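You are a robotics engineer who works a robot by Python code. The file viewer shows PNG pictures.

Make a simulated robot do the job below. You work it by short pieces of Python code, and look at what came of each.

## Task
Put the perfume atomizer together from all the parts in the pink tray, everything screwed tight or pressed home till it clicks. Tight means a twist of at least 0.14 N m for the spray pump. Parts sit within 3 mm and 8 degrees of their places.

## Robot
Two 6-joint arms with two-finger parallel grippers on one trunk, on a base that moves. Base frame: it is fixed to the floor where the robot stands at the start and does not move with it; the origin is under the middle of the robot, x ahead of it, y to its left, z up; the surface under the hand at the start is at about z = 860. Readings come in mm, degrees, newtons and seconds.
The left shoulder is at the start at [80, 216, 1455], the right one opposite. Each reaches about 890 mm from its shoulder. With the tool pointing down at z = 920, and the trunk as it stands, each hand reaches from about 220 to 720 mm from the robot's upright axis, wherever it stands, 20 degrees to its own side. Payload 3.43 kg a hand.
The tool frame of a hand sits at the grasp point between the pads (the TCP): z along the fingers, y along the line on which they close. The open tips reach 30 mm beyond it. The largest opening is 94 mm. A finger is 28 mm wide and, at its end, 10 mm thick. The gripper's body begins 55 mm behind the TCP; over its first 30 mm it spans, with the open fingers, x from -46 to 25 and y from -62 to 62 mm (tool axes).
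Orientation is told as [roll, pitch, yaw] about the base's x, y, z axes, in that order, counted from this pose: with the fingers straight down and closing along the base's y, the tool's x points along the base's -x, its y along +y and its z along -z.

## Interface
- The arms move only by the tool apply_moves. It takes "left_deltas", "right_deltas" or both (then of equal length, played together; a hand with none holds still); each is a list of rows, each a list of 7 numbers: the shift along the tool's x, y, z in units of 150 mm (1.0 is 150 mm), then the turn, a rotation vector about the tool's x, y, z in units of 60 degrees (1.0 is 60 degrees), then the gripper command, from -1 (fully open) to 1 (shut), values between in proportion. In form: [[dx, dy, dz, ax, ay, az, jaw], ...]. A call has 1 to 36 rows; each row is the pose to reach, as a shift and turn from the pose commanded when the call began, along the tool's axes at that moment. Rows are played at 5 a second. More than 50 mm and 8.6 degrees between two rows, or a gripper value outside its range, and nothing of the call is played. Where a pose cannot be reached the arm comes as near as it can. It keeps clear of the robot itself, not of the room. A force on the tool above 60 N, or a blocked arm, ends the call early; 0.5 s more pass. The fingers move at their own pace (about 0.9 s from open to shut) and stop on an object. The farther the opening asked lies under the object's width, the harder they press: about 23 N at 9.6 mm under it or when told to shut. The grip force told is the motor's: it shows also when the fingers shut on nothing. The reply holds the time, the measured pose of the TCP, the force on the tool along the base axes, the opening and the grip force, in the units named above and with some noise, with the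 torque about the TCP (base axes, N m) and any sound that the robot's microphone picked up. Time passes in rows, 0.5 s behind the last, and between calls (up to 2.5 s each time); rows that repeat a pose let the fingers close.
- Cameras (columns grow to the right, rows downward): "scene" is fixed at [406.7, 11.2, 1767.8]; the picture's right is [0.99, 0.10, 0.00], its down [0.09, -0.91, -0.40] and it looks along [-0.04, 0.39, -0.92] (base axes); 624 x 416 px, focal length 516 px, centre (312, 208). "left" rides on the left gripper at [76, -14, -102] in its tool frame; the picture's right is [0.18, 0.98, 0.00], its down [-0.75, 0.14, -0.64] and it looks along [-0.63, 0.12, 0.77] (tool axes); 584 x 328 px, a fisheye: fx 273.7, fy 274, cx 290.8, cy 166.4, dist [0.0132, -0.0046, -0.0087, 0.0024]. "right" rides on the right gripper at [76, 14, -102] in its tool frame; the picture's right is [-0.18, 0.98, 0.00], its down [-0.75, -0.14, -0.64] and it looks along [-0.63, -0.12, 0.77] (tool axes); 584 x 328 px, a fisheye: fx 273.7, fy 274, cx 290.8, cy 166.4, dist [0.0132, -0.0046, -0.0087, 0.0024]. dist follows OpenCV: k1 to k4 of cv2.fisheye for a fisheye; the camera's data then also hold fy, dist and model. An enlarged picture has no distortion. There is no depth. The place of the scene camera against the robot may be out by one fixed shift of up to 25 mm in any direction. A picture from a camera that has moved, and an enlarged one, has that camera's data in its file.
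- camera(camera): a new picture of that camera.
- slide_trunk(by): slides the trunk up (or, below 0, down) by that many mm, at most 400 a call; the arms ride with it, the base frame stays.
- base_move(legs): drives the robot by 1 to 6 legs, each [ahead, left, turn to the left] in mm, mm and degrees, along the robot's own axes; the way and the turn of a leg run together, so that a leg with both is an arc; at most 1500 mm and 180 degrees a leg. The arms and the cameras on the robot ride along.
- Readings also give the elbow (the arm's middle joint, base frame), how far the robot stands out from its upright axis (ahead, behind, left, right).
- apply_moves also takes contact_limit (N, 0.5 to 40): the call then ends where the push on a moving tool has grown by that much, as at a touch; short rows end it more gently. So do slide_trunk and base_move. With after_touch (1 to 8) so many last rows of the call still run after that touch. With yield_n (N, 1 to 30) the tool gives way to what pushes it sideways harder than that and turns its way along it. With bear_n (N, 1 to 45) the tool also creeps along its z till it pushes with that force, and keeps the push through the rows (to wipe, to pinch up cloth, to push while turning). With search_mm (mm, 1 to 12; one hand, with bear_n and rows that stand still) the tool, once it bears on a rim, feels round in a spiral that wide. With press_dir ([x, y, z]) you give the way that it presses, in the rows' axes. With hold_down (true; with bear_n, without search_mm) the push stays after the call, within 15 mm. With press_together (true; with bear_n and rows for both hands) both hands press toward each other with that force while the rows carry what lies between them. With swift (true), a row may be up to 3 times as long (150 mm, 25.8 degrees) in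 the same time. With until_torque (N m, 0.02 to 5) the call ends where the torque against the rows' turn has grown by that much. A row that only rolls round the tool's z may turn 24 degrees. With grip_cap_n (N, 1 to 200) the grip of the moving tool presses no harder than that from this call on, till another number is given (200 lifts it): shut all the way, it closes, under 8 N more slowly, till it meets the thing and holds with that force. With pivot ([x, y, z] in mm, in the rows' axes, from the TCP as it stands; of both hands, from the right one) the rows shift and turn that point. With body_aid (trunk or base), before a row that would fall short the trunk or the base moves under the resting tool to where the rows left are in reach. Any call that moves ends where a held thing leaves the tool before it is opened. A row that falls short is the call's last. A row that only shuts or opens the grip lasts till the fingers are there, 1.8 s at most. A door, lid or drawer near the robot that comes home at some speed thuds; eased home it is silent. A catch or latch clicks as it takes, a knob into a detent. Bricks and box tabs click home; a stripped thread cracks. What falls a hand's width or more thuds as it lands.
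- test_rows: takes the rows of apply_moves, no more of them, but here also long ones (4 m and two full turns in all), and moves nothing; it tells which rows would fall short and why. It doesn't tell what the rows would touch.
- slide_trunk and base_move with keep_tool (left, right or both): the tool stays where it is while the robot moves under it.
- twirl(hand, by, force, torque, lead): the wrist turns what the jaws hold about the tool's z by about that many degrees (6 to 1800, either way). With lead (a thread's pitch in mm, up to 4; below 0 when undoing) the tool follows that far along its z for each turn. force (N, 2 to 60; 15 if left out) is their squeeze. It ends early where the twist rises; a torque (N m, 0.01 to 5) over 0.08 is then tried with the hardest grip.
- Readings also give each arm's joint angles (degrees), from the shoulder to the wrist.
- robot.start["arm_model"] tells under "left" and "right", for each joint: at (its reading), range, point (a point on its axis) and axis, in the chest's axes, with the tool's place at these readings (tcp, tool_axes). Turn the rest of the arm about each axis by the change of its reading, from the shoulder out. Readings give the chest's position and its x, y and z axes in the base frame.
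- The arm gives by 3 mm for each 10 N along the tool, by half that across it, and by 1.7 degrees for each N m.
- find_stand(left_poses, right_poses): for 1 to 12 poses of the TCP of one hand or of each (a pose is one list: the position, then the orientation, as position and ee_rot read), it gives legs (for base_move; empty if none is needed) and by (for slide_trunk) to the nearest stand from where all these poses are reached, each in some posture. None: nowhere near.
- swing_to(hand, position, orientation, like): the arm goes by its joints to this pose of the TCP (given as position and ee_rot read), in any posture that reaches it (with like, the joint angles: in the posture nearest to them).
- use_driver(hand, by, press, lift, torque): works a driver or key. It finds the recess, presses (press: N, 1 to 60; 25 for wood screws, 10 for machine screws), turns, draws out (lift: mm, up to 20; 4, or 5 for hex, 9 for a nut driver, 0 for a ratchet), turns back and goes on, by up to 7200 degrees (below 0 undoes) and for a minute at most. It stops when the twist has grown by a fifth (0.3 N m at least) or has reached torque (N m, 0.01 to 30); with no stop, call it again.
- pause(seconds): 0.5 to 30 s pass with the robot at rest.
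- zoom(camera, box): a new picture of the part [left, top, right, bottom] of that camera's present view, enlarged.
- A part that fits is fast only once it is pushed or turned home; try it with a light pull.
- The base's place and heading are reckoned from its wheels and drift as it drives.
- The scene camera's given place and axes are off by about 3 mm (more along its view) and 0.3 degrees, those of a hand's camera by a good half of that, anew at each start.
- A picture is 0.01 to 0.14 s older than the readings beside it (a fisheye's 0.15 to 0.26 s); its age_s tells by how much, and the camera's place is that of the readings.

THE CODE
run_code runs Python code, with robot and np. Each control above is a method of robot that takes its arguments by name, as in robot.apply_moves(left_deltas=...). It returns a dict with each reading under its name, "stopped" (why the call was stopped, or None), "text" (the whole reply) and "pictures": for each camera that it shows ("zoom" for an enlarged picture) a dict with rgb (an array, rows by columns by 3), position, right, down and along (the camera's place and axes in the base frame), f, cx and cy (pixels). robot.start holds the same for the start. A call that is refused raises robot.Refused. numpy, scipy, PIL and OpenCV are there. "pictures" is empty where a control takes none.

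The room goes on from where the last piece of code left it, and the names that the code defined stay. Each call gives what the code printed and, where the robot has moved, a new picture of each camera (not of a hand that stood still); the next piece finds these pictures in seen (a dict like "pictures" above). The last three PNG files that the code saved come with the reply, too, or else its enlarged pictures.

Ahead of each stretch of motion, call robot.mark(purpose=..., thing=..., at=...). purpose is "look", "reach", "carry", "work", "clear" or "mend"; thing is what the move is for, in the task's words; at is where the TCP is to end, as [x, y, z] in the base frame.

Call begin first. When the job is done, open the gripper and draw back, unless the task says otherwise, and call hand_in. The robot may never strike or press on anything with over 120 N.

Request:
begin()

```text
The code runs in /workdir/runs/start0.
time: 0.0
left_position: [265.4, 285.0, 1000.0]
left_ee_rot: [0.0, 0.0, 0.0]
left_contact_force: [0.2, 0.9, 0.5]
left_wrist_torque: [0.01, 0.0, 0.01]
left_width: 94.1
left_grip_force: 0.1
left_joint angles: [20.6, -22.7, 0.0, 137.3, 0.0, -114.6, -20.6]
left_elbow: [-19.0, 179.8, 1105.7]
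right_position: [526.9, 72.1, 998.8]
right_ee_rot: [0.0, 0.1, 0.0]
right_contact_force: [-0.2, 0.1, -0.2]
right_wrist_torque: [-0.01, 0.0, 0.01]
right_width: 94.4
right_grip_force: 0.1
right_joint angles: [-32.7, 30.2, 0.0, 74.5, 0.0, -104.7, 32.7]
right_elbow: [260.8, -99.5, 1160.4]
trunk travel left (down, up): [-786.0, 54.0]
robot x, y, heading: [1.7, 3.2, -0.1]
stands out: [579.0, 332.0, 348.0, 312.0]
chest position: [0.5, -0.1, 1454.4]
chest axes: [[1.0, 0.0, -0.0002], [0.0, 1.0, -0.0001], [0.0002, 0.0001, 1.0]]
at 0 s; pictures: scene, right, left
```

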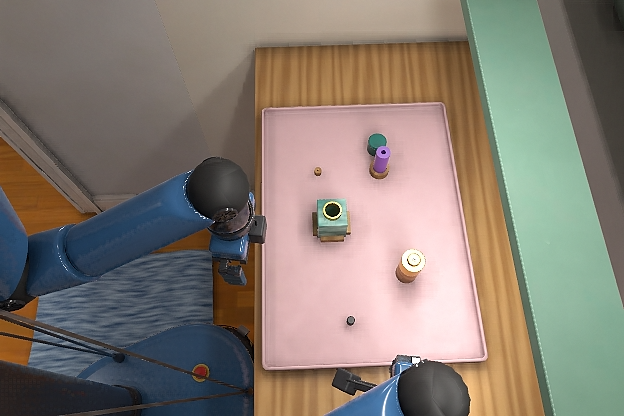

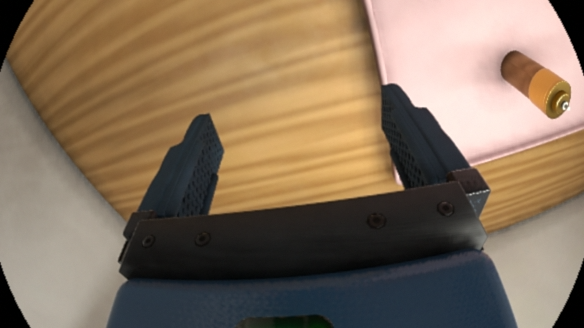

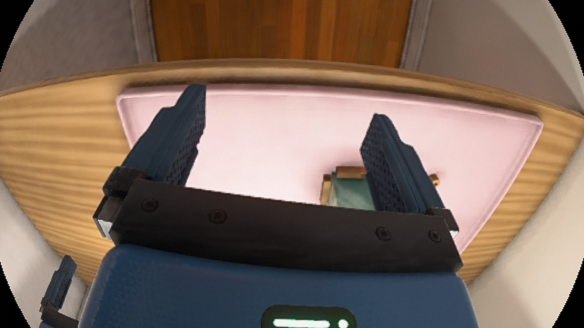

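```python
from PIL import Image
import json
def save(p,name): Image.fromarray(np.asarray(p['rgb']).astype(np.uint8)).save(name)
print(robot.start.keys())
for k,p in robot.start['pictures'].items():
    print(k,{a:b for a,b in p.items() if a!='rgb'})
print(robot.start['arm_model'])
z1=robot.zoom(camera='scene',box=[290,120,420,207]); save(z1['pictures']['zoom'],'z1.png')
z2=robot.zoom(camera='scene',box=[280,180,390,253]); save(z2['pictures']['zoom'],'z2.png')
z3=robot.zoom(camera='scene',box=[325,235,465,335]); save(z3['pictures']['zoom'],'z3.png')
print(z1['text']); print({a:b for a,b in z1['pictures']['zoom'].items() if a!='rgb'})
```

```text
dict_keys(['stopped', 'text', 'time', 'left_position', 'left_ee_rot', 'left_contact_force', 'left_wrist_torque', 'left_width', 'left_grip_force', 'left_joint angles', 'left_elbow', 'right_position', 'right_ee_rot', 'right_contact_force', 'right_wrist_torque', 'right_width', 'right_grip_force', 'right_joint angles', 'right_elbow', 'trunk travel left (down, up)', 'robot x, y, heading', 'stands out', 'chest position', 'chest axes', 'pictures', 'arm_model'])
scene {'position': array([ 406.7,   11.2, 1767.8]), 'right': array([0.9947, 0.1031, 0.    ]), 'down': array([ 0.0947, -0.9131, -0.3965]), 'along': array([-0.0409,  0.3944, -0.918 ]), 'f': 516.1, 'cx': 312.0, 'cy': 208.0, 'age_s': 0.102}
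right {'position': array([ 450.9,   86.2, 1101.2]), 'right': array([1.825e-01, 9.832e-01, 8.000e-04]), 'down': array([ 0.7532, -0.1404,  0.6427]), 'along': array([ 0.632 , -0.1167, -0.7662]), 'f': 273.7, 'cx': 290.8, 'cy': 166.4, 'fy': 274.0, 'dist': array([ 0.0132, -0.0046, -0.0087,  0.0024]), 'model': 'fisheye', 'age_s': 0.224}
left {'position': array([ 189.7,  271.1, 1102.8]), 'right': array([-1.842e-01,  9.829e-01,  5.000e-04]), 'down': array([0.7536, 0.1409, 0.6421]), 'along': array([ 0.631 ,  0.1187, -0.7666]), 'f': 273.7, 'cx': 290.8, 'cy': 166.4, 'fy': 274.0, 'dist': array([ 0.0132, -0.0046, -0.0087,  0.0024]), 'model': 'fisheye', 'age_s': 0.235}
{'left': {'at': [20.62, -22.74, 0.0, 137.34, 0.0, -114.6, -20.62], 'range': [[-107.0, 107.0], [-66.0, 124.0], [0.0, 0.0], [2.0, 147.0], [-164.0, 164.0], [-115.0, 115.0], [-172.0, 172.0]], 'point': [[79.7, 215.5, 102.1], [79.8, 215.5, 0.2], [40.4, 200.7, -100.0], [-19.3, 178.2, -348.4], [81.5, 216.2, -339.7], [265.3, 285.3, -249.8], [265.3, 285.3, -319.8]], 'axis': [[-0.0002, -0.0001, 1.0], [0.3522, -0.9359, 0.0], [0.0, 0.0, 0.0], [0.3522, -0.9359, 0.0], [-0.8509, -0.3202, -0.4164], [0.3522, -0.9359, -0.0001], [-0.0001, -0.0001, 1.0]], 'slides': [False, False, False, False, False, False, False], 'tcp': [265.3, 285.4, -454.8], 'tool_axes': [[-1.0, 0.0, -0.0001], [0.0, 1.0, 0.0001], [0.0001, 0.0001, -1.0]]}, 'right': {'at': [-32.74, 30.17, 0.0, 74.51, 0.0, -104.69, 32.75], 'range': [[-107.0, 107.0], [-66.0, 124.0], [0.0, 0.0], [2.0, 147.0], [-164.0, 164.0], [-115.0, 115.0], [-172.0, 172.0]], 'point': [[79.7, -215.7, 102.1], [79.8, -215.7, 0.2], [125.7, -186.2, -93.8], [259.9, -99.9, -294.5], [350.5, -41.6, -304.5], [526.2, 71.4, -249.7], [526.2, 71.4, -319.7]], 'axis': [[0.0002, 0.0001, -1.0], [0.5409, -0.8411, 0.0], [0.0,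 0.0, 0.0], [0.5409, -0.8411, 0.0], [0.8136, 0.5232, 0.2537], [0.5409, -0.8411, 0.0001], [0.0001, 0.0, -1.0]], 'slides': [False, False, False, False, False, False, False], 'tcp': [526.2, 71.4, -454.7], 'tool_axes': [[-1.0, 0.0, -0.0001], [0.0, 1.0, 0.0], [0.0001, 0.0, -1.0]]}}
4.78 times; it has an f, cx and cy of its own
{'position': array([ 406.7,   11.2, 1767.8]), 'right': array([0.9947, 0.1031, 0.    ]), 'down': array([ 0.0947, -0.9131, -0.3965]), 'along': array([-0.0409,  0.3944, -0.918 ]), 'f': 2467.9, 'cx': 106.4, 'cy': 420.8, 'age_s': 0.102}
at 0 s; pictures: z1.png, z2.png, z3.png
```

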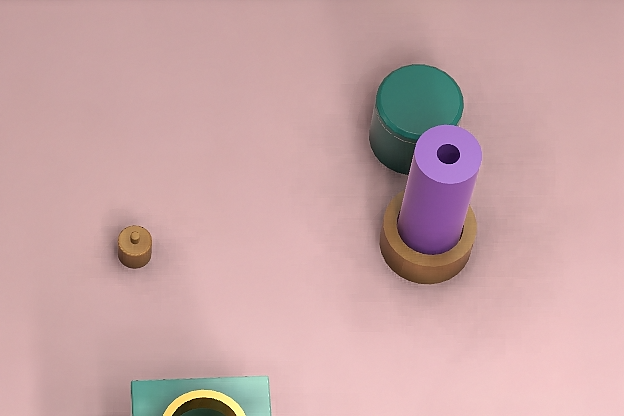

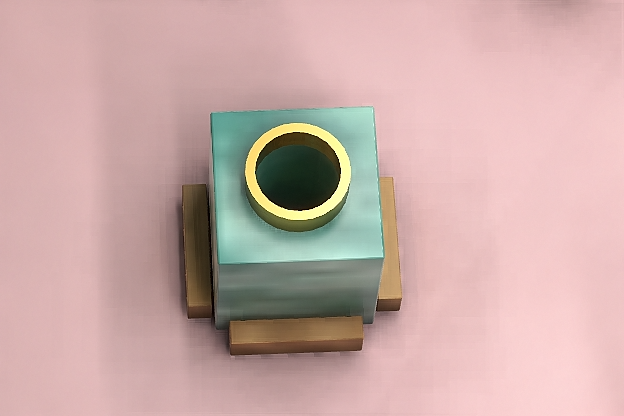

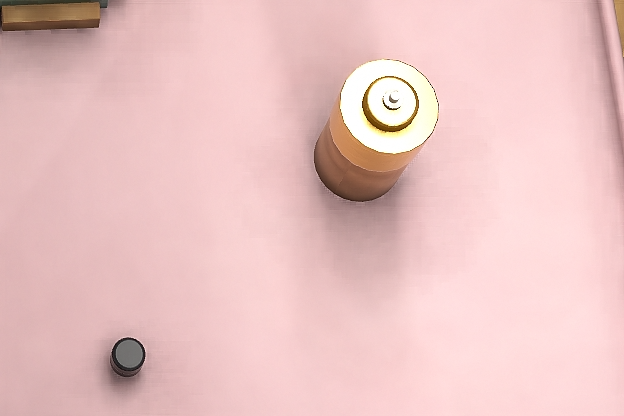

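```python
def zm(cam,box,name=None):
    z=robot.zoom(camera=cam,box=box)['pictures']['zoom']
    if name: save(z,name)
    return z
za=zm('scene',[350,125,410,185],'z1.png')
zb=zm('scene',[385,240,440,290],'z2.png')
zc=zm('right',[480,30,584,140],'z3.png')
for z in (za,zb,zc): print(z['rgb'].shape,{a:b for a,b in z.items() if a!='rgb'})
```

```text
(416, 624, 3) {'position': array([ 406.7,   11.2, 1767.8]), 'right': array([0.9947, 0.1031, 0.    ]), 'down': array([ 0.0947, -0.9131, -0.3965]), 'along': array([-0.0409,  0.3944, -0.918 ]), 'f': 3578.4, 'cx': -159.5, 'cy': 575.5, 'age_s': 0.102}
(416, 624, 3) {'position': array([ 406.7,   11.2, 1767.8]), 'right': array([0.9947, 0.1031, 0.    ]), 'down': array([ 0.0947, -0.9131, -0.3965]), 'along': array([-0.0409,  0.3944, -0.918 ]), 'f': 4294.1, 'cx': -524.2, 'cy': -266.2, 'age_s': 0.102}
(584, 584, 3) {'position': array([ 450.9,   86.2, 1101.2]), 'right': array([1.825e-01, 9.832e-01, 8.000e-04]), 'down': array([ 0.7532, -0.1404,  0.6427]), 'along': array([ 0.632 , -0.1167, -0.7662]), 'f': 287.8, 'cx': -33.4, 'cy': 617.0, 'age_s': 0.224}
at 0 s; pictures: z1.png, z2.png, z3.png
```

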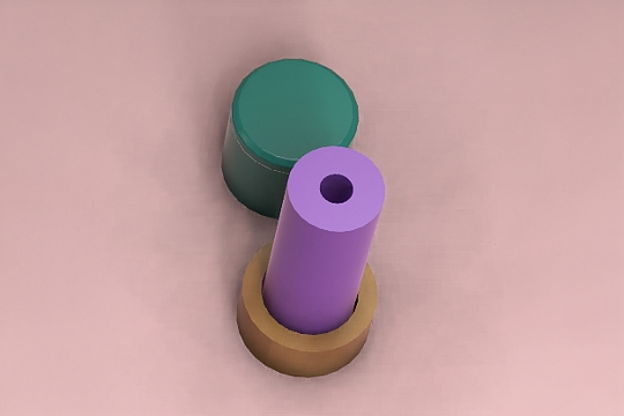

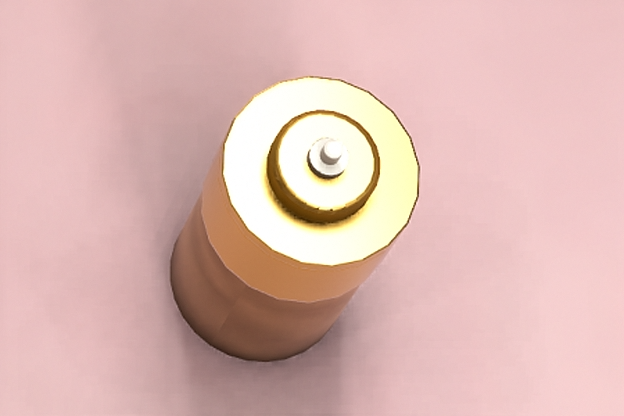

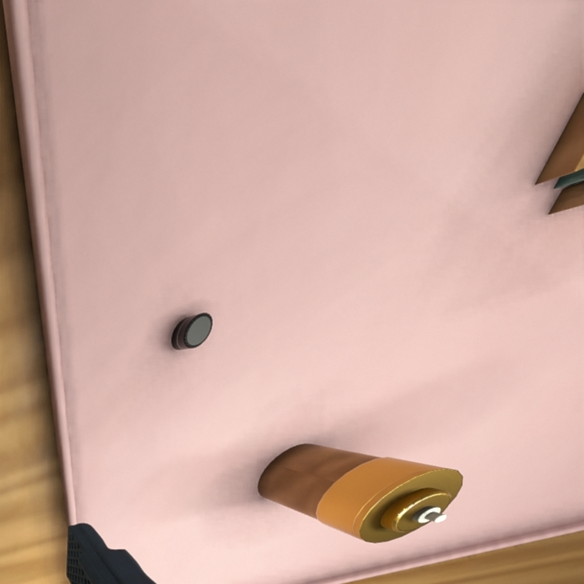

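```python
zd=zm('scene',[300,158,339,184],'z1.png')
ze=zm('scene',[331,307,370,333],'z2.png')
zf=zm('left',[300,130,460,230],'z3.png')
for z in (zd,ze,zf): print(z['rgb'].shape,{a:b for a,b in z.items() if a!='rgb'})
```

```text
(416, 624, 3) {'position': array([ 406.7,   11.2, 1767.8]), 'right': array([0.9947, 0.1031, 0.    ]), 'down': array([ 0.0947, -0.9131, -0.3965]), 'along': array([-0.0409,  0.3944, -0.918 ]), 'f': 8257.9, 'cx': 192.0, 'cy': 800.0, 'age_s': 0.102}
(416, 624, 3) {'position': array([ 406.7,   11.2, 1767.8]), 'right': array([0.9947, 0.1031, 0.    ]), 'down': array([ 0.0947, -0.9131, -0.3965]), 'along': array([-0.0409,  0.3944, -0.918 ]), 'f': 8257.9, 'cx': -304.0, 'cy': -1584.0, 'age_s': 0.102}
(584, 584, 3) {'position': array([ 189.7,  271.1, 1102.8]), 'right': array([-1.842e-01,  9.829e-01,  5.000e-04]), 'down': array([0.7536, 0.1409, 0.6421]), 'along': array([ 0.631 ,  0.1187, -0.7666]), 'f': 847.1, 'cx': -28.7, 'cy': 241.8, 'age_s': 0.235}
at 0 s; pictures: z1.png, z2.png, z3.png
```

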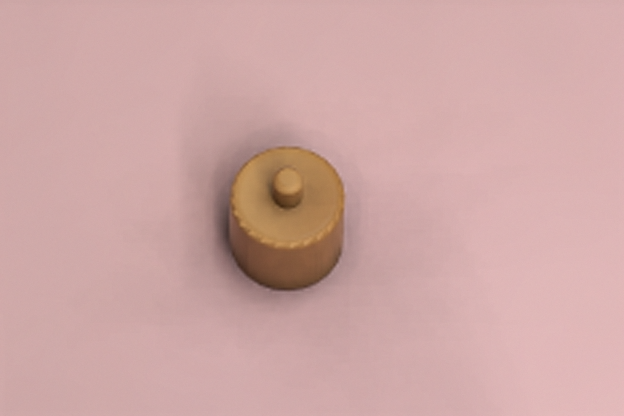

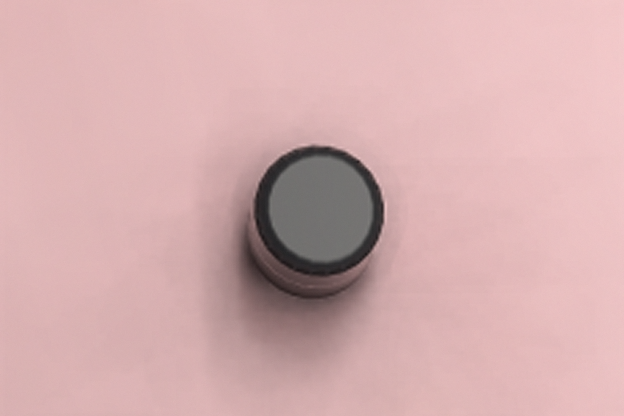

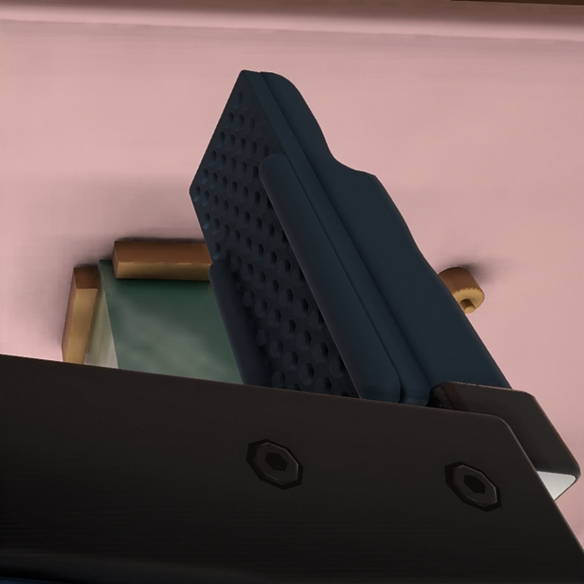

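```python
import cv2
from scipy.spatial.transform import Rotation as Rot
from scipy.optimize import least_squares
np.set_printoptions(precision=2,suppress=True,linewidth=160)
def ray(p,u,v):
    if p.get('model')=='fisheye':
        K=np.array([[p['f'],0,p['cx']],[0,p['fy'],p['cy']],[0,0,1.]])
        xy=cv2.fisheye.undistortPoints(np.array([[[u,v]]],float),K,np.array(p['dist'],float)).ravel()
    else: xy=[(u-p['cx'])/p['f'],(v-p['cy'])/p['f']]
    d=xy[0]*np.array(p['right'])+xy[1]*np.array(p['down'])+np.array(p['along'])
    return np.array(p['position'],float),d/np.linalg.norm(d)
def proj(p,X):
    X=np.atleast_2d(X)-np.array(p['position'])
    c=X@np.array([p['right'],p['down'],p['along']]).T
    if p.get('model')=='fisheye':
        r=np.hypot(c[:,0],c[:,1]); th=np.arctan2(r,c[:,2]); k=p['dist']
        td=th*(1+k[0]*th**2+k[1]*th**4+k[2]*th**6+k[3]*th**8)
        return np.c_[p['cx']+p['f']*td*c[:,0]/r,p['cy']+p['fy']*td*c[:,1]/r]
    return np.c_[p['cx']+p['f']*c[:,0]/c[:,2],p['cy']+p['f']*c[:,1]/c[:,2]]
def atz(p,u,v,z):
    o,d=ray(p,u,v); return o+d*(z-o[2])/d[2]
def tri(*obs):
    A=np.zeros((3,3));b=np.zeros(3);rs=[]
    for p,u,v in obs:
        o,d=ray(p,u,v);M=np.eye(3)-np.outer(d,d);A+=M;b+=M@o;rs.append((o,M))
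    X=np.linalg.solve(A,b); return X,[round(float(np.linalg.norm(M@(X-o))),1) for o,M in rs]
S0=robot.start['pictures']['scene'];R0=robot.start['pictures']['right'];L0=robot.start['pictures']['left']
print('button top',tri((ze,319,210),(zc,199,329)))
print('pump stem top',tri((zb,332,150),(zc,441,518)))
print('peg top',tri((zd,288,180),(zf,465,304)))
print('tray corner near',tri((S0,264,368),(L0,120,97)))
print('tray corner far',tri((S0,263,109),(L0,540,120)))
for n,(p,u,v) in dict(button=(ze,315,235),pump=(zb,258,278),peg=(zd,287,237),ring=(za,305,315),cap=(za,285,160),bottle=(z2['pictures']['zoom'],292,255)).items():
    print(n,atz(p,u,v,863))
save(zm('scene',[240,90,500,263]),'z1.png')
save(zm('right',[490,40,584,130]),'z2.png')
```

```text
button top (array([452.79, 179.17, 940.79]), [1.0, 1.0])
pump stem top (array([540.94, 283.29, 975.14]), [4.1, 4.1])
peg top (array([367.88, 479.78, 882.02]), [5.6, 5.6])
tray corner near (array([321.12, 104.1 , 861.41]), [6.6, 6.6])
tray corner far (array([242.64, 605.61, 875.32]), [1.5, 1.5])
button [455.77 192.1  863.  ]
pump [549.01 289.17 863.  ]
peg [370.23 476.15 863.  ]
ring [489.46 493.81 863.  ]
cap [481.06 543.76 863.  ]
bottle [406.43 369.47 863.  ]
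at 0 s; pictures: z1.png, z2.png
```

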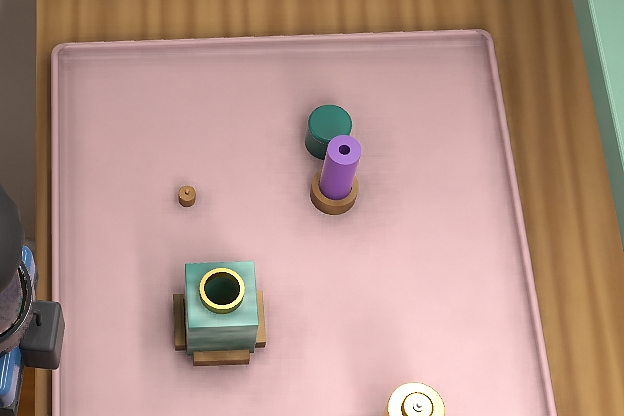

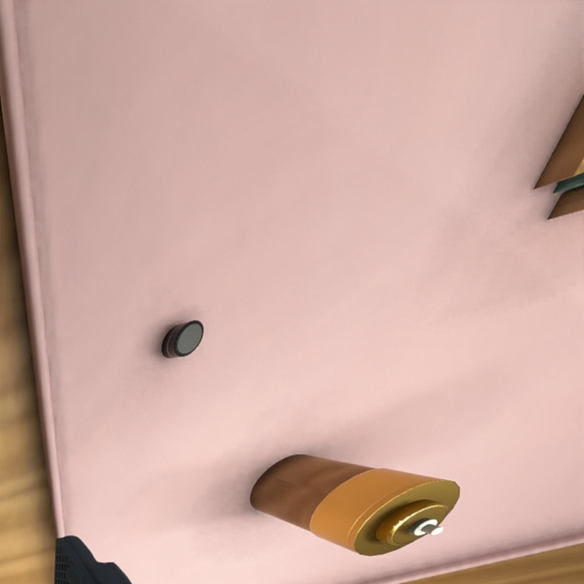

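```python
c1=zm('left',[300,150,370,220],'z1.png')
c2=zm('left',[90,70,150,130],'z2.png')
c3=zm('left',[510,95,560,145],'z3.png')
for z in (c1,c2,c3): print(z['rgb'].shape,z['f'],z['cx'],z['cy'])
```

```text
(584, 584, 3) 2178.6 -73.0 137.3
(584, 584, 3) 1536.7 1455.1 753.3
(584, 584, 3) 1098.0 -1127.5 573.4
at 0 s; pictures: z1.png, z2.png, z3.png
```

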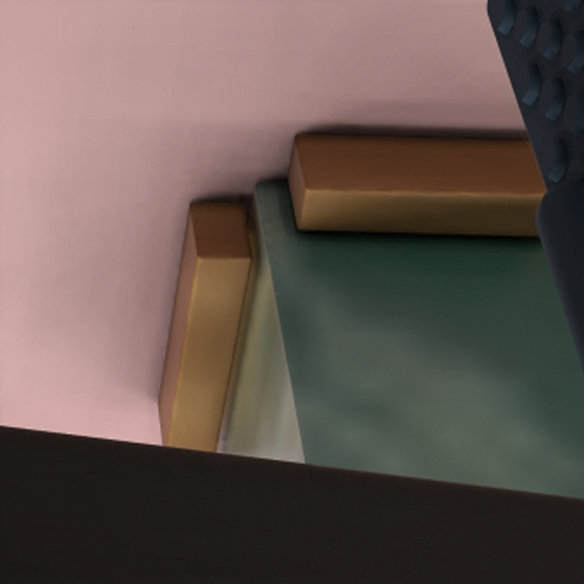

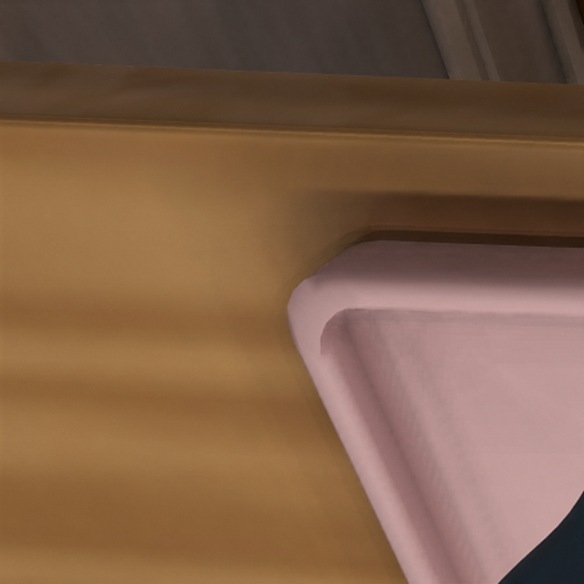

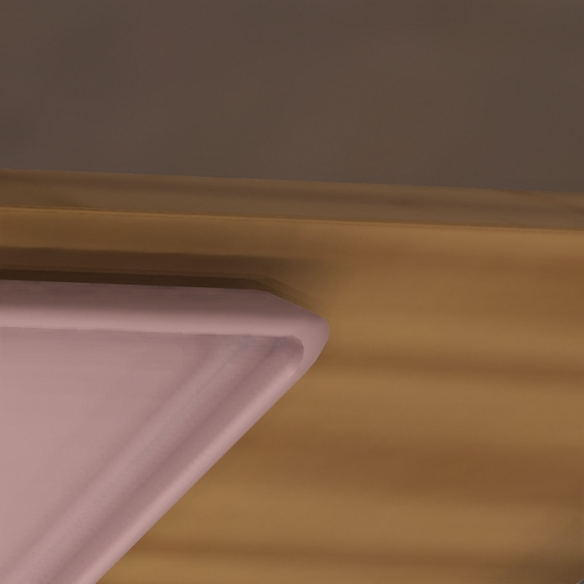

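```python
s1=zm('scene',[285,185,389,254],'z1.png')
s2=zm('scene',[190,200,294,300],'z2.png')
s3=zm('scene',[320,335,440,415],'z3.png')
for z in (s1,s2,s3): print(z['rgb'].shape,z['f'],z['cx'],z['cy'])
```

```text
(416, 624, 3) 3096.7 162.0 139.0
(416, 624, 3) 2147.0 603.2 33.3
(416, 624, 3) 2683.8 -41.6 -660.4
at 0 s; pictures: z1.png, z2.png, z3.png
```

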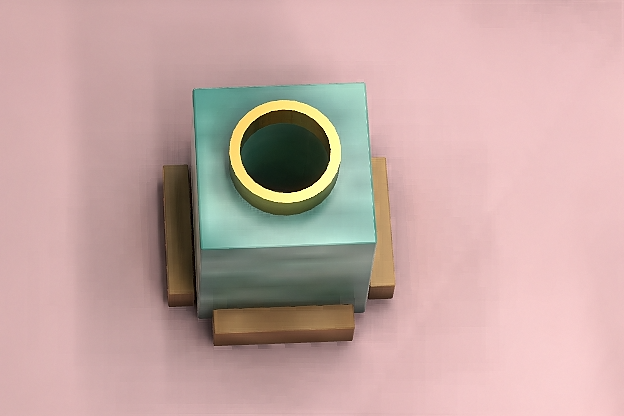

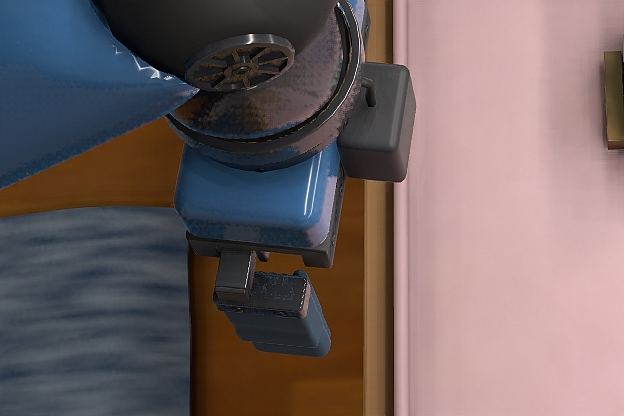

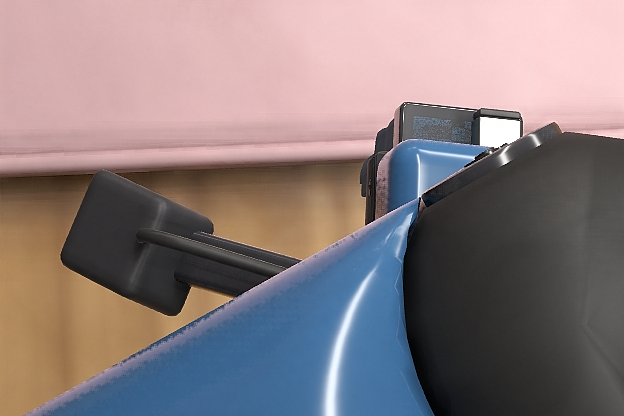

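```python
def shifted(p,s):
    q=dict(p); q['position']=np.array(p['position'])+s; return q
pairs=[((s1,215,333),(c1,197,258)),((s1,214,310),(c1,251,259)),((s1,213,346),(c1,190,202)),
((s1,167,294),(c1,304,190)),((s1,194,292),(c1,297,230)),((s1,169,307),(c1,295,136)),
((zd,288,180),(zf,465,304)),((ze,319,210),(zc,199,329)),((zb,332,150),(zc,441,518))]
def res(s):
    r=[]
    for a,b in pairs:
        o1,d1=ray(shifted(a[0],s),a[1],a[2]);o2,d2=ray(*b)
        n=np.cross(d1,d2);n/=np.linalg.norm(n); r.append((o1-o2)@n)
    for i in (2,5):
        a,b=pairs[i]; X,_=tri((shifted(a[0],s),a[1],a[2]),b); r.append((X[2]-863)/3)
    r+=list(s/30)
    return np.array(r)
sol=least_squares(res,np.zeros(3)); sh=sol.x; print(sh,res(sh))
for a,b in pairs: print(tri((shifted(a[0],sh),a[1],a[2]),b))
print(atz(zc,536,184,863),atz(zc,549,214,863))
print(proj(shifted(s2,sh),[[265.4-14,285-57,970],[265.4+14,285-57,970]]))
```

```text
[  0.9   21.54 -13.8 ] [-0.22  0.08 -0.15 -0.01 -0.23  0.08  0.42 -0.13  0.46  0.68  0.53  0.03  0.72 -0.46]
(array([390.9 , 348.08, 876.55]), [0.1, 0.1])
(array([389.89, 355.62, 876.26]), [0.0, 0.0])
(array([390.48, 348.01, 865.04]), [0.1, 0.1])
(array([375.29, 358.95, 877.04]), [0.0, 0.0])
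(array([383.32, 360.58, 876.3 ]), [0.1, 0.1])
(array([375.88, 359.47, 864.6 ]), [0.0, 0.0])
(array([371.52, 491.25, 876.97]), [0.2, 0.2])
(array([454.65, 207.74, 891.8 ]), [0.1, 0.1])
(array([545.06, 302.56, 963.72]), [0.2, 0.2])
[431.62 366.79 863.  ] [443.26 382.36 863.  ]
[[241.65 348.14]
 [315.69 355.68]]
at 0 s; pictures: none, as the robot has not moved
```

```python
def circ(c,r,z,n=72):
    t=np.linspace(0,2*np.pi,n); return np.c_[c[0]+r*np.cos(t),c[1]+r*np.sin(t),np.full(n,z)]
def cdist(p,c,r,z,pts):
    return np.array([np.hypot(*(atz(p,u,v,z)[:2]-c))-r for u,v in pts])
def fitstack(p,rings,c0,zfix):
    # rings: list of (pts, rname, zname)
    rn=sorted({r[1] for r in rings}); zn=sorted({r[2] for r in rings if r[2] not in zfix})
    def un(x): return x[:2],dict(zip(rn,x[2:2+len(rn)])),{**dict(zip(zn,x[2+len(rn):])),**zfix}
    def f(x):
        c,R,Z=un(x); return np.concatenate([cdist(p,c,R[a],Z[b],pts) for pts,a,b in rings])
    s=least_squares(f,np.r_[c0,[12]*len(rn),[900]*len(zn)]); c,R,Z=un(s.x)
    print(c,{k:round(2*v,1) for k,v in R.items()},{k:round(v,1) for k,v in Z.items()},'rms',np.sqrt(np.mean(s.fun**2)).round(2))
    return c,R,Z
A=shifted(za,sh);B=shifted(zb,sh)
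fitstack(A,[([(287,189),(385,189),(336,146),(336,232)],'vial','top'),([(320,188),(353,188),(336,174),(336,203)],'hole','top'),
 ([(307,377),(237,315),(258,359),(355,359)],'ring','floor'),([(310,352),(242,291),(377,291)],'ring','ringtop')],[490,510],{'floor':863})
fitstack(A,[([(231,116),(359,116),(295,59),(260,163)],'cap','top'),([(222,163),(240,201),(272,217)],'cap','floor')],[480,555],{'floor':863})
fitstack(B,[([(223,170),(419,172),(320,77),(321,266)],'collar','top'),([(202,210),(300,302),(232,276)],'collar','bot'),([(171,275),(259,360),(197,335),(320,335)],'stand','floor'),
 ([(272,160),(379,160),(326,110),(326,210)],'step','steptop'),([(310,155),(346,155),(328,138)],'base','basetop'),([(323,150),(341,150),(332,141),(332,159)],'stem','stemtop')],[545,303],{'floor':863})
fitstack(shifted(ze,sh),[([(254,210),(384,210),(319,146),(319,274)],'b','top'),([(313,298),(248,235),(270,281)],'b','floor')],[455,210],{'floor':863})
fitstack(shifted(zd,sh),[([(232,197),(345,197),(288,147),(288,247)],'b','top'),([(286,290),(229,240),(343,240)],'b','floor')],[371,491],{'floor':863})
P=shifted(s1,sh)
def vert(p,top,bot,z0=863):
    b=atz(p,*bot,z0); o,d=ray(p,*top); t=((b[:2]-o[:2])@d[:2])/(d[:2]@d[:2]); return b,o+t*d
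print(vert(P,(201,249),(198,319)),vert(P,(376,243),(367,312)))
for z in (920,930,940):
    q=[atz(P,u,v,z) for u,v in [(201,249),(376,243),(365,83),(193,89)]]; print(z,np.array(q)[:,:2].ravel(),np.mean(q,0))
for z in (935,940,945,950):
    q=np.array([atz(P,u,v,z) for u,v in [(229,152),(341,152),(285,100),(285,203),(240,151),(330,151)]]);print(z,q[:4].mean(0),np.linalg.norm(q[0]-q[1]),np.linalg.norm(q[4]-q[5]))
```

```text
[488.67 507.15] {'hole': np.float64(8.7), 'ring': np.float64(37.3), 'vial': np.float64(25.7)} {'ringtop': np.float64(878.3), 'top': np.float64(935.7), 'floor': 863} rms 0.1
[480.7  556.17] {'cap': np.float64(36.1)} {'top': np.float64(889.2), 'floor': 863} rms 0.23
[547.08 306.06] {'base': np.float64(7.1), 'collar': np.float64(38.8), 'stand': np.float64(35.7), 'stem': np.float64(3.6), 'step': np.float64(20.8)} {'basetop': np.float64(949.5), 'bot': np.float64(913.4), 'stemtop': np.float64(953.3), 'steptop': np.float64(946.8), 'top': np.float64(940.4), 'floor': 863} rms 0.14
[455.48 210.98] {'b': np.float64(13.6)} {'top': np.float64(875.9), 'floor': 863} rms 0.06
[371.7  490.21] {'b': np.float64(13.6)} {'top': np.float64(874.2), 'floor': 863} rms 0.09
(array([385.04, 357.04, 863.  ]), array([385.27, 357.06, 921.83])) (array([436.26, 364.64, 863.  ]), array([435.37, 364.71, 920.32]))
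920 [385.23 357.77 435.38 364.84 428.29 415.17 377.9  408.  ] [406.7  386.45 920.  ]
930 [385.49 353.88 435.05 360.86 428.04 410.59 378.25 403.5 ] [406.71 382.21 930.  ]
940 [385.76 349.98 434.71 356.88 427.79 406.   378.61 399.  ] [406.72 377.96 940.  ]
935 [406.71 384.33 935.  ] 32.2094751495931 25.886217946627337
940 [406.71 382.19 940.  ] 32.012835091971176 25.72818161213274
945 [406.72 380.04 945.  ] 31.816195034349246 25.57014527763803
950 [406.72 377.89 950.  ] 31.619554976727308 25.41210894314338
at 0 s; pictures: none, as the robot has not moved
```

```python
from scipy.interpolate import CubicSpline, PchipInterpolator
R_DOWN=np.diag([-1.,1,-1])
def Rm(rpy): return Rot.from_euler('xyz',rpy,degrees=True).as_matrix()@R_DOWN
def jw(w): return float(np.clip(1-2*w/94,-1,1))
cmd={'left':[np.array([265.3,285.3,999.8]),Rm([0,0,0]),-1.0],'right':[np.array([526.7,71.7,999.3]),Rm([0,0,0]),-1.0]}
last={}
def show(r,h='left'):
    last['r']=r
    print('t',r['time'],'stopped',r['stopped'],'| pos',r[h+'_position'],'rot',r[h+'_ee_rot'],'F',r[h+'_contact_force'],'T',r[h+'_wrist_torque'],'w',r[h+'_width'],'g',r[h+'_grip_force'])
    for l in r['text'].split('\n'):
        if not l.startswith(('left_','right_','time','trunk','robot x','stands','chest')): print('  >',l)
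def rows_for(h,poses):
    p0,R0_,_=cmd[h]; rows=[]
    for p,R,j in poses:
        rows.append([*(R0_.T@(np.array(p)-p0)/150),*(Rot.from_matrix(R0_.T@R).as_rotvec(degrees=True)/60),float(j)])
    return [[float(x) for x in r] for r in rows]
def sync(h,r):
    cmd[h][0]=np.array(r[h+'_position'],float); cmd[h][1]=Rm(r[h+'_ee_rot'])
def play(h,poses,**kw):
    r=robot.apply_moves(**{h+'_deltas':rows_for(h,poses)},**kw)
    cmd[h]=[np.array(poses[-1][0],float),poses[-1][1],poses[-1][2]]
    if r['stopped'] or any(k in kw for k in ('bear_n','yield_n','search_mm')): sync(h,r)
    show(r,h); return r
def path(h,pts,rpy=None,jaw=None,vmax=32,n=None,jr=(0,1),rr=(0,1)):
    p0,R0_,j0=cmd[h]; P=np.array([p0]+[np.array(p,float) for p in pts])
    s=np.r_[0,np.cumsum(np.maximum(np.linalg.norm(np.diff(P,axis=0),axis=1),1e-6))]
    f=PchipInterpolator(s,P); R1=R0_ if rpy is None else Rm(rpy); j1=j0 if jaw is None else jaw
    rv=Rot.from_matrix(R0_.T@R1).as_rotvec(); ang=np.degrees(np.linalg.norm(rv))
    if n is None: n=int(max(2,np.ceil(1.5*s[-1]/vmax),np.ceil(1.55*ang/8/(rr[1]-rr[0]))))
    out=[]
    for i in range(1,n+1):
        t=i/n; u=t*t*(3-2*t); a=np.clip((t-rr[0])/(rr[1]-rr[0]),0,1); a=a*a*(3-2*a); b=np.clip((t-jr[0])/(jr[1]-jr[0]),0,1)
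        out.append((f(u*s[-1]),R0_@Rot.from_rotvec(rv*a).as_matrix(),j0+(j1-j0)*b))
    return out
def go(h,pts,rpy=None,jaw=None,vmax=32,n=None,jr=(0,1),rr=(0,1),**kw): return play(h,path(h,pts,rpy,jaw,vmax,n,jr,rr),**kw)
for tgt in ([489,507,950],[481,556,900],[547,306,950],[455,211,897],[407,386,1060]):
    print(tgt,robot.test_rows(left_deltas=rows_for('left',[(np.array(tgt,float),Rm([0,0,0]),-1)]))['text'])
robot.mark(purpose='reach',thing='purple vial of the atomizer',at=[488.7,507.2,952])
r=go('left',[[402,390,1000]],rpy=[0,0,0],jaw=jw(70))
L1=robot.camera(camera='left')['pictures']['left']
print(L1['position'], proj(L1,[406.7,386,931]))
u,v=proj(L1,[406.7,386,915])[0]
n1=zm('left',[int(u-55),int(v-55),int(u+55),int(v+55)],'z1.png')
```

```text
[489, 507, 950] every row is in reach
[481, 556, 900] every row is in reach
[547, 306, 950] every row is in reach
[455, 211, 897] every row is in reach
[407, 386, 1060] left hand would fall short: row 1 (row 1: joint 5 at its end (1 is at the shoulder); short by 174.0 mm and 0.0 degrees; no clear posture reaches the last pose from here; it does with the base -200.0 mm ahead and 0.0 to the left; it does with the tool turned by [11.0, -11.0, 0.0] degrees about the base axes; with body_aid the robot looks for a place from which the rows are in reach)
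t 1.1 stopped None | pos [282.4, 299.3, 997.9] rot [0.0, 0.0, 0.0] F [-0.1, 0.6, 0.3] T [0.03, -0.03, 0.01] w 85.4 g 0.1
  > left hand out of reach, approached as far as the arm can: row 3 (row 3: joint 5 at its end (1 is at the shoulder); short by 23.0 mm and 0.0 degrees)
  > left joints allow a turn about the tool's z of: [150.0, -190.0]
[ 207.2  285.6 1100.8] [[352.34 221.71]]
at 1 s; pictures: scene, left, z1.png
```

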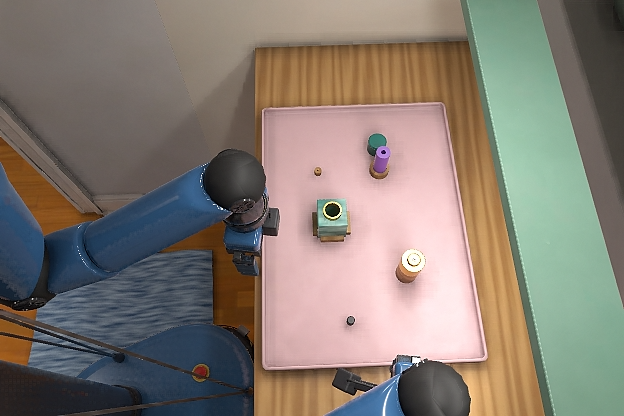

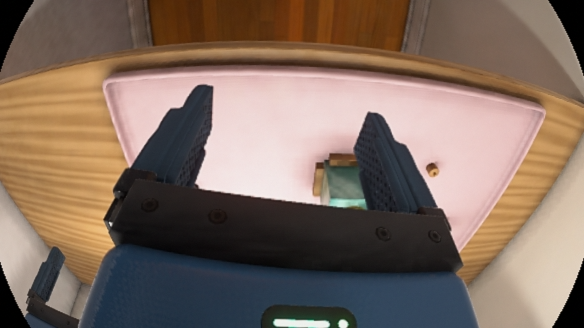

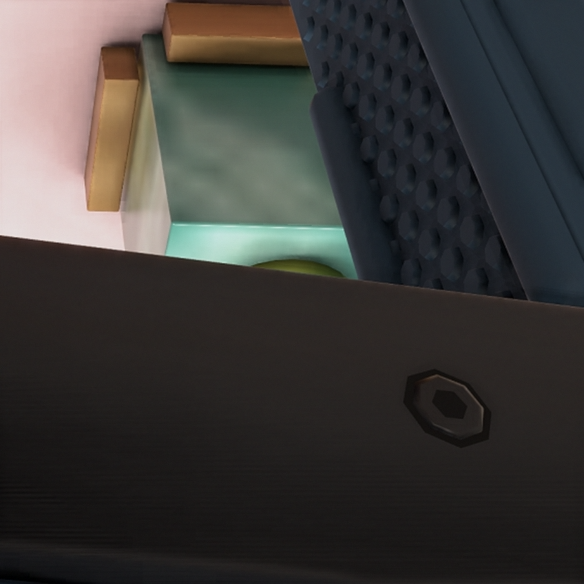

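```python
print(r['left_joint angles'],r['chest position'],r['trunk travel left (down, up)'])
robot.mark(purpose='reach',thing='purple vial of the atomizer',at=[488.7,507.2,952])
r=robot.slide_trunk(by=52); show(r); print(r['chest position'],r['trunk travel left (down, up)'],r['right_position'])
sync('left',r); sync('right',r); cmd['left'][2]=jw(85)
def test(h,poses):
    t=robot.test_rows(**{h+'_deltas':rows_for(h,poses)})['text']; return t
for tgt in ([489,507,950],[481,556,895],[547,306,945],[455,211,895],[407,386,1035],[407,386,1042]):
    print(tgt,test('left',[(np.array(tgt,float),Rm([0,0,0]),-1)]))
ps=path('left',[[402,390,1000]],rpy=[0,0,0],jaw=jw(70))
t=test('left',ps); print(t)
if t.startswith('every'):
    r=play('left',ps)
    L1=robot.camera(camera='left')['pictures']['left']
    print(L1['position'], proj(L1,[406.7,386,931]))
    u,v=proj(L1,[406.7,386,915])[0]
    n1=zm('left',[int(u-55),int(v-55),int(u+55),int(v+55)],'z1.png')
```

```text
[22.4, -19.0, 0.0, 134.5, 0.0, -115.6, -22.4] [0.3, -0.2, 1454.4] [-786.0, 54.0]
t 2.3 stopped None | pos [283.9, 299.1, 1049.1] rot [0.0, -0.3, 0.0] F [-0.2, -0.3, 0.6] T [0.0, -0.04, -0.02] w 85.4 g 0.0
[1.5, 0.8, 1505.5] [-838.0, 2.0] [526.0, 73.2, 1051.1]
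[489, 507, 950] every row is in reach
[481, 556, 895] every row is in reach
[547, 306, 945] every row is in reach
[455, 211, 895] every row is in reach
[407, 386, 1035] every row is in reach
[407, 386, 1042] left hand would fall short: row 1 (row 1: joint 5 at its end (1 is at the shoulder); short by 123.0 mm and 0.0 degrees; another posture of the arm reaches the last pose; with body_aid the robot looks for a place from which the rows are in reach)
every row is in reach
t 5.0 stopped None | pos [401.4, 388.6, 1001.3] rot [0.0, -0.3, -0.1] F [-0.4, 0.0, -0.7] T [0.03, -0.05, -0.02] w 69.7 g 0.1
  > left joints allow a turn about the tool's z of: [140.0, -200.0]
[ 324.2  375.8 1104.4] [[283.21  96.88]]
at 5 s; pictures: scene, right, left, z1.png
```

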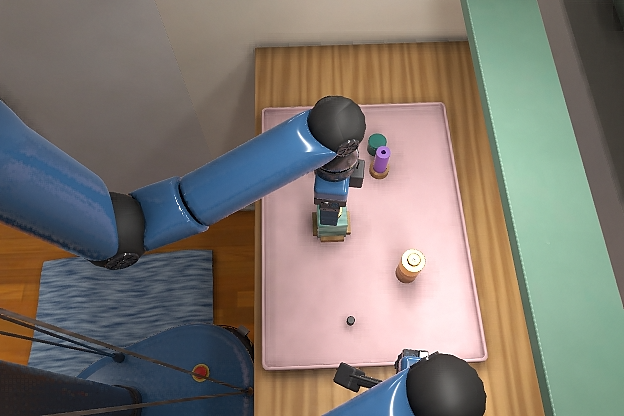

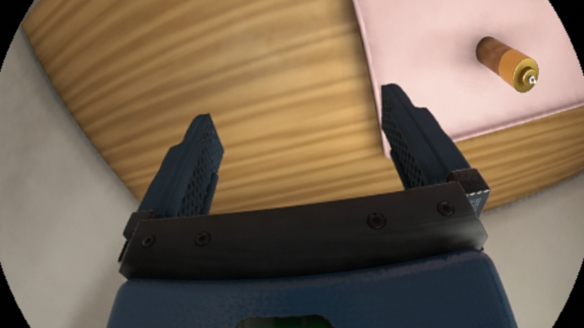

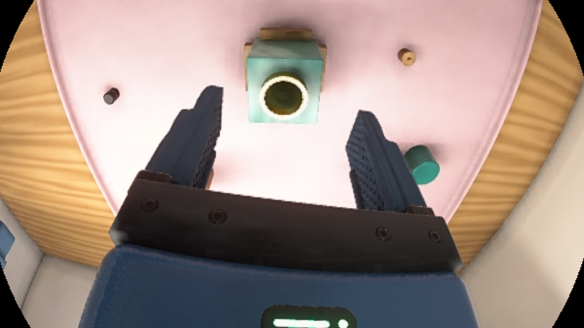

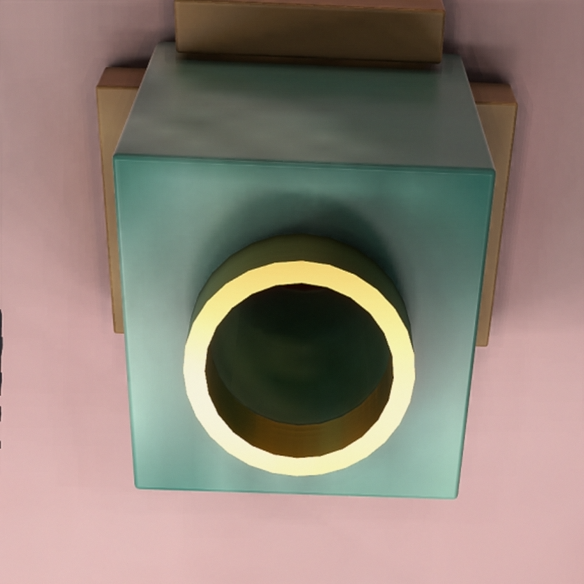

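```python
for i in range(6):
    rr_=robot.camera(camera='left'); p=rr_['pictures']['left']; print(p['position'],p['along'],rr_.get('left_position'))
print(rr_['text'])
b1=zm('left',[87,72,135,120],'z1.png')
g1=zm('left',[383,33,431,81],'z2.png')
k1=zm('left',[392,135,452,195],'z3.png')
for z in (n1,b1,g1,k1): print(z['position'],z['f'],z['cx'],z['cy'])
for z in (925,930,935):
    q=np.array([atz(n1,u,v,z) for u,v in [(183,368),(415,368),(299,261),(299,476),(206,368),(393,368)]]);print(z,q[:4].mean(0),np.linalg.norm(q[0]-q[1]),np.linalg.norm(q[2]-q[3]),np.linalg.norm(q[4]-q[5]))
for a,b in zip([(201,249),(376,243),(365,83),(193,89)],[(114,154),(135,487),(458,498),(495,169)]): print(tri((P,*a),(n1,*b)))
```

```text
[ 324.2  375.8 1104.4] [ 0.63  0.12 -0.76] None
[ 324.2  375.8 1104.4] [ 0.63  0.12 -0.76] None
[ 324.2  375.8 1104.4] [ 0.63  0.12 -0.76] None
[ 324.2  375.8 1104.4] [ 0.63  0.12 -0.76] None
[ 324.2  375.8 1104.4] [ 0.63  0.12 -0.76] None
[ 324.2  375.8 1104.4] [ 0.63  0.12 -0.76] None
taken
[ 324.2  375.8 1104.4] 1287.6 333.4 698.7
[ 324.2  375.8 1104.4] 1812.8 1751.8 870.7
[ 324.2  375.8 1104.4] 2178.6 -771.8 1292.9
[ 324.2  375.8 1104.4] 2072.2 -801.4 304.1
925 [410.5  386.82 925.  ] 34.742205117219854 34.74782693679413 28.003431650268087
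930 [408.1  386.51 930.  ] 33.77391623435422 33.77938136999386 27.22295696659282
935 [405.69 386.2  935.  ] 32.80562735148853 32.810935803193594 26.442482282917567
(array([385.18, 356.91, 922.  ]), [0.1, 0.1])
(array([435.56, 363.9 , 923.42]), [0.5, 0.5])
(array([428.63, 415.37, 921.9 ]), [1.0, 1.0])
(array([378.07, 408.76, 918.98]), [0.4, 0.4])
at 5 s; pictures: z1.png, z2.png, z3.png
```

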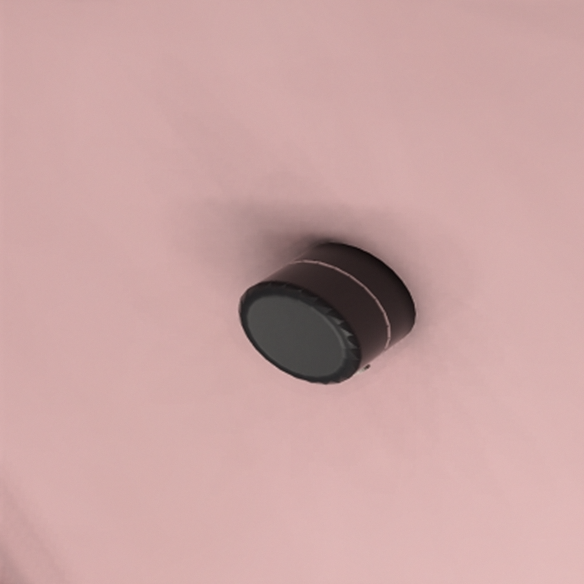

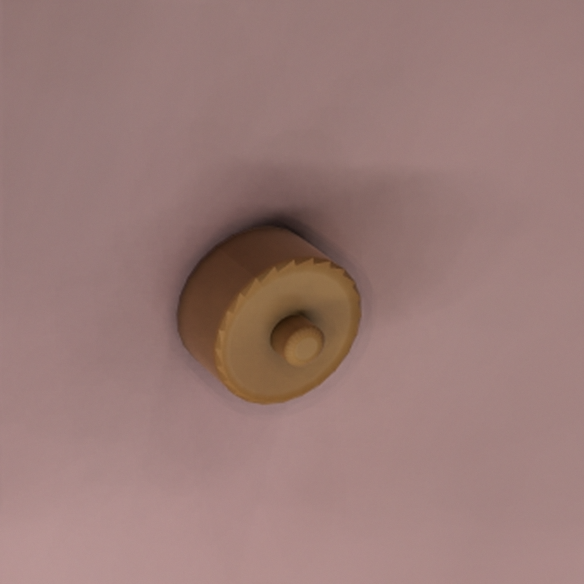

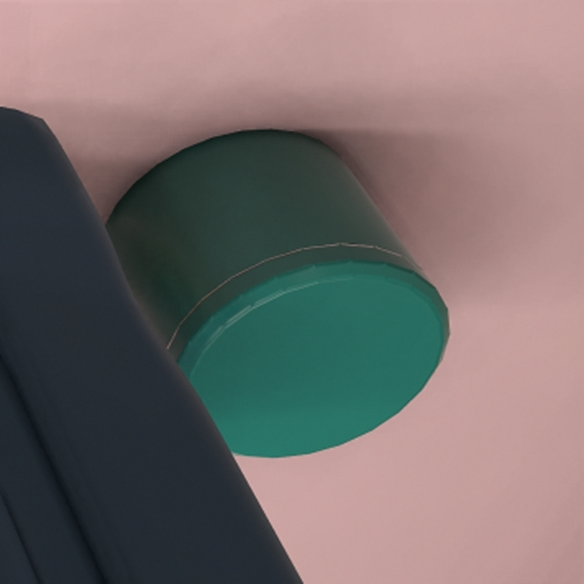

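```python
print('neck',tri((P,285,151.5),(n1,299.5,366)))
for z in (932,934,936):
    c=np.array([atz(n1,u,v,z) for u,v in [(183,368),(415,368),(299,261),(299,476)]]).mean(0)
    near=atz(n1,301,261,z); o,d=ray(n1,302,236); t=((near[:2]-o[:2])@d[:2])/(d[:2]@d[:2]); print(z,c,'neck base',o+t*d)
print('button',tri((shifted(ze,sh),319,210),(b1,299,332)), tri((zc,199,329),(b1,299,332)))
print('peg',tri((shifted(zd,sh),288,180),(g1,304,347)), tri((zf,465,304),(g1,304,347)))
print('cap',tri((A,295,116),(k1,305,363)))
r=go('left',[[488.7,507.2,984]],rpy=[0,0,0],jaw=jw(52))
L2=robot.camera(camera='left')['pictures']['left']
u,v=proj(L2,[488.7,507.2,915])[0]
v1=zm('left',[int(u-55),int(v-55),int(u+55),int(v+55)],'z1.png');print(v1['position'])
```

```text
neck (array([406.78, 386.29, 930.79]), [0.1, 0.1])
932 [407.13 386.39 932.  ] neck base [391.14 383.93 922.79]
934 [406.17 386.26 934.  ] neck base [390.36 383.83 924.9 ]
936 [405.21 386.14 936.  ] neck base [389.59 383.74 927.  ]
button (array([454.84, 209.8 , 880.61]), [0.4, 0.4]) (array([453.89, 212.01, 883.5 ]), [1.1, 1.1])
peg (array([371.51, 493.79, 874.68]), [1.4, 1.4]) (array([371.98, 493.71, 875.89]), [1.1, 1.1])
cap (array([479.54, 554.26, 895.92]), [2.0, 2.0])
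t 6.8 stopped None | pos [487.3, 506.2, 984.8] rot [0.2, 0.1, -0.1] F [-0.4, -0.7, -0.5] T [-0.02, -0.03, 0.0] w 52.0 g 0.1
  > left joints allow a turn about the tool's z of: [130.0, -200.0]
[ 411.2  492.4 1088. ]
at 7 s; pictures: scene, left, z1.png
```

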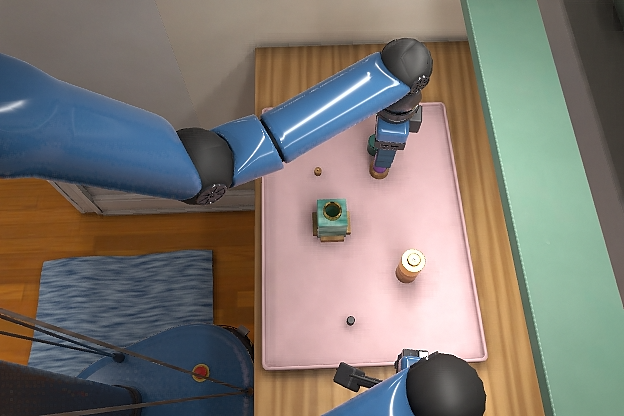

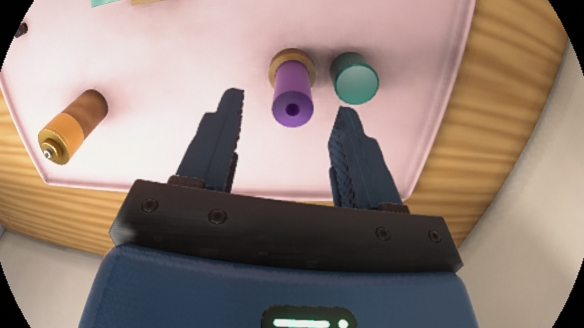

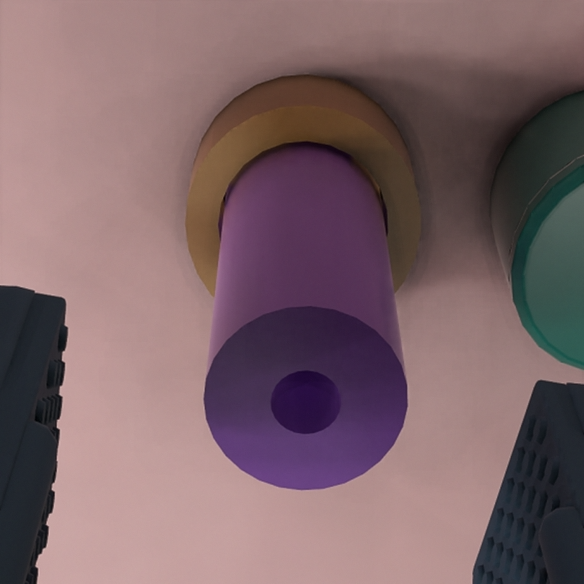

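```python
for z in (928,932,936):
    q=np.array([atz(v1,u,v,z) for u,v in [(204,400),(408,400),(306,306),(306,490)]]);print(z,q.mean(0),np.linalg.norm(q[0]-q[1]),np.linalg.norm(q[2]-q[3]))
print(tri((A,336,189),(v1,306,402)))
for fl in (861,863,865):
    fitstack(v1,[([(204,400),(408,400),(306,306),(306,490)],'vial','top'),([(304,74),(232,100),(376,100)],'ring','floor'),([(304,105),(186,225),(421,225)],'ring','ringtop')],[490,510],{'floor':fl})
p1=zm('left',[30,80,125,175],'z1.png')
k2=zm('left',[320,43,390,113],'z2.png')
f1=zm('left',[210,60,370,220],'z3.png')
for z in (p1,k2,f1): print(z['position'],z['f'],z['cx'],z['cy'])
```

```text
928 [494.42 509.8  928.  ] 27.632505041352385 27.607380301723218
932 [492.34 509.36 932.  ] 26.9416924153186 26.91719579418014
936 [490.26 508.93 936.  ] 26.25087978928481 26.227011286637012
(array([489.48, 508.19, 935.57]), [1.2, 1.2])
[489.93 508.94] {'ring': np.float64(38.2), 'vial': np.float64(26.1)} {'ringtop': np.float64(877.7), 'top': np.float64(936.9), 'floor': 861} rms 0.07
[489.23 508.8 ] {'ring': np.float64(37.9), 'vial': np.float64(25.9)} {'ringtop': np.float64(879.6), 'top': np.float64(938.3), 'floor': 863} rms 0.07
[488.54 508.65] {'ring': np.float64(37.6), 'vial': np.float64(25.6)} {'ringtop': np.float64(881.5), 'top': np.float64(939.6), 'floor': 865} rms 0.06
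[ 411.2  492.4 1088. ] 735.3 1090.8 455.5
[ 411.2  492.4 1088. ] 1893.7 -196.5 958.5
[ 411.2  492.4 1088. ] 921.4 294.9 391.7
at 7 s; pictures: z1.png, z2.png, z3.png
```

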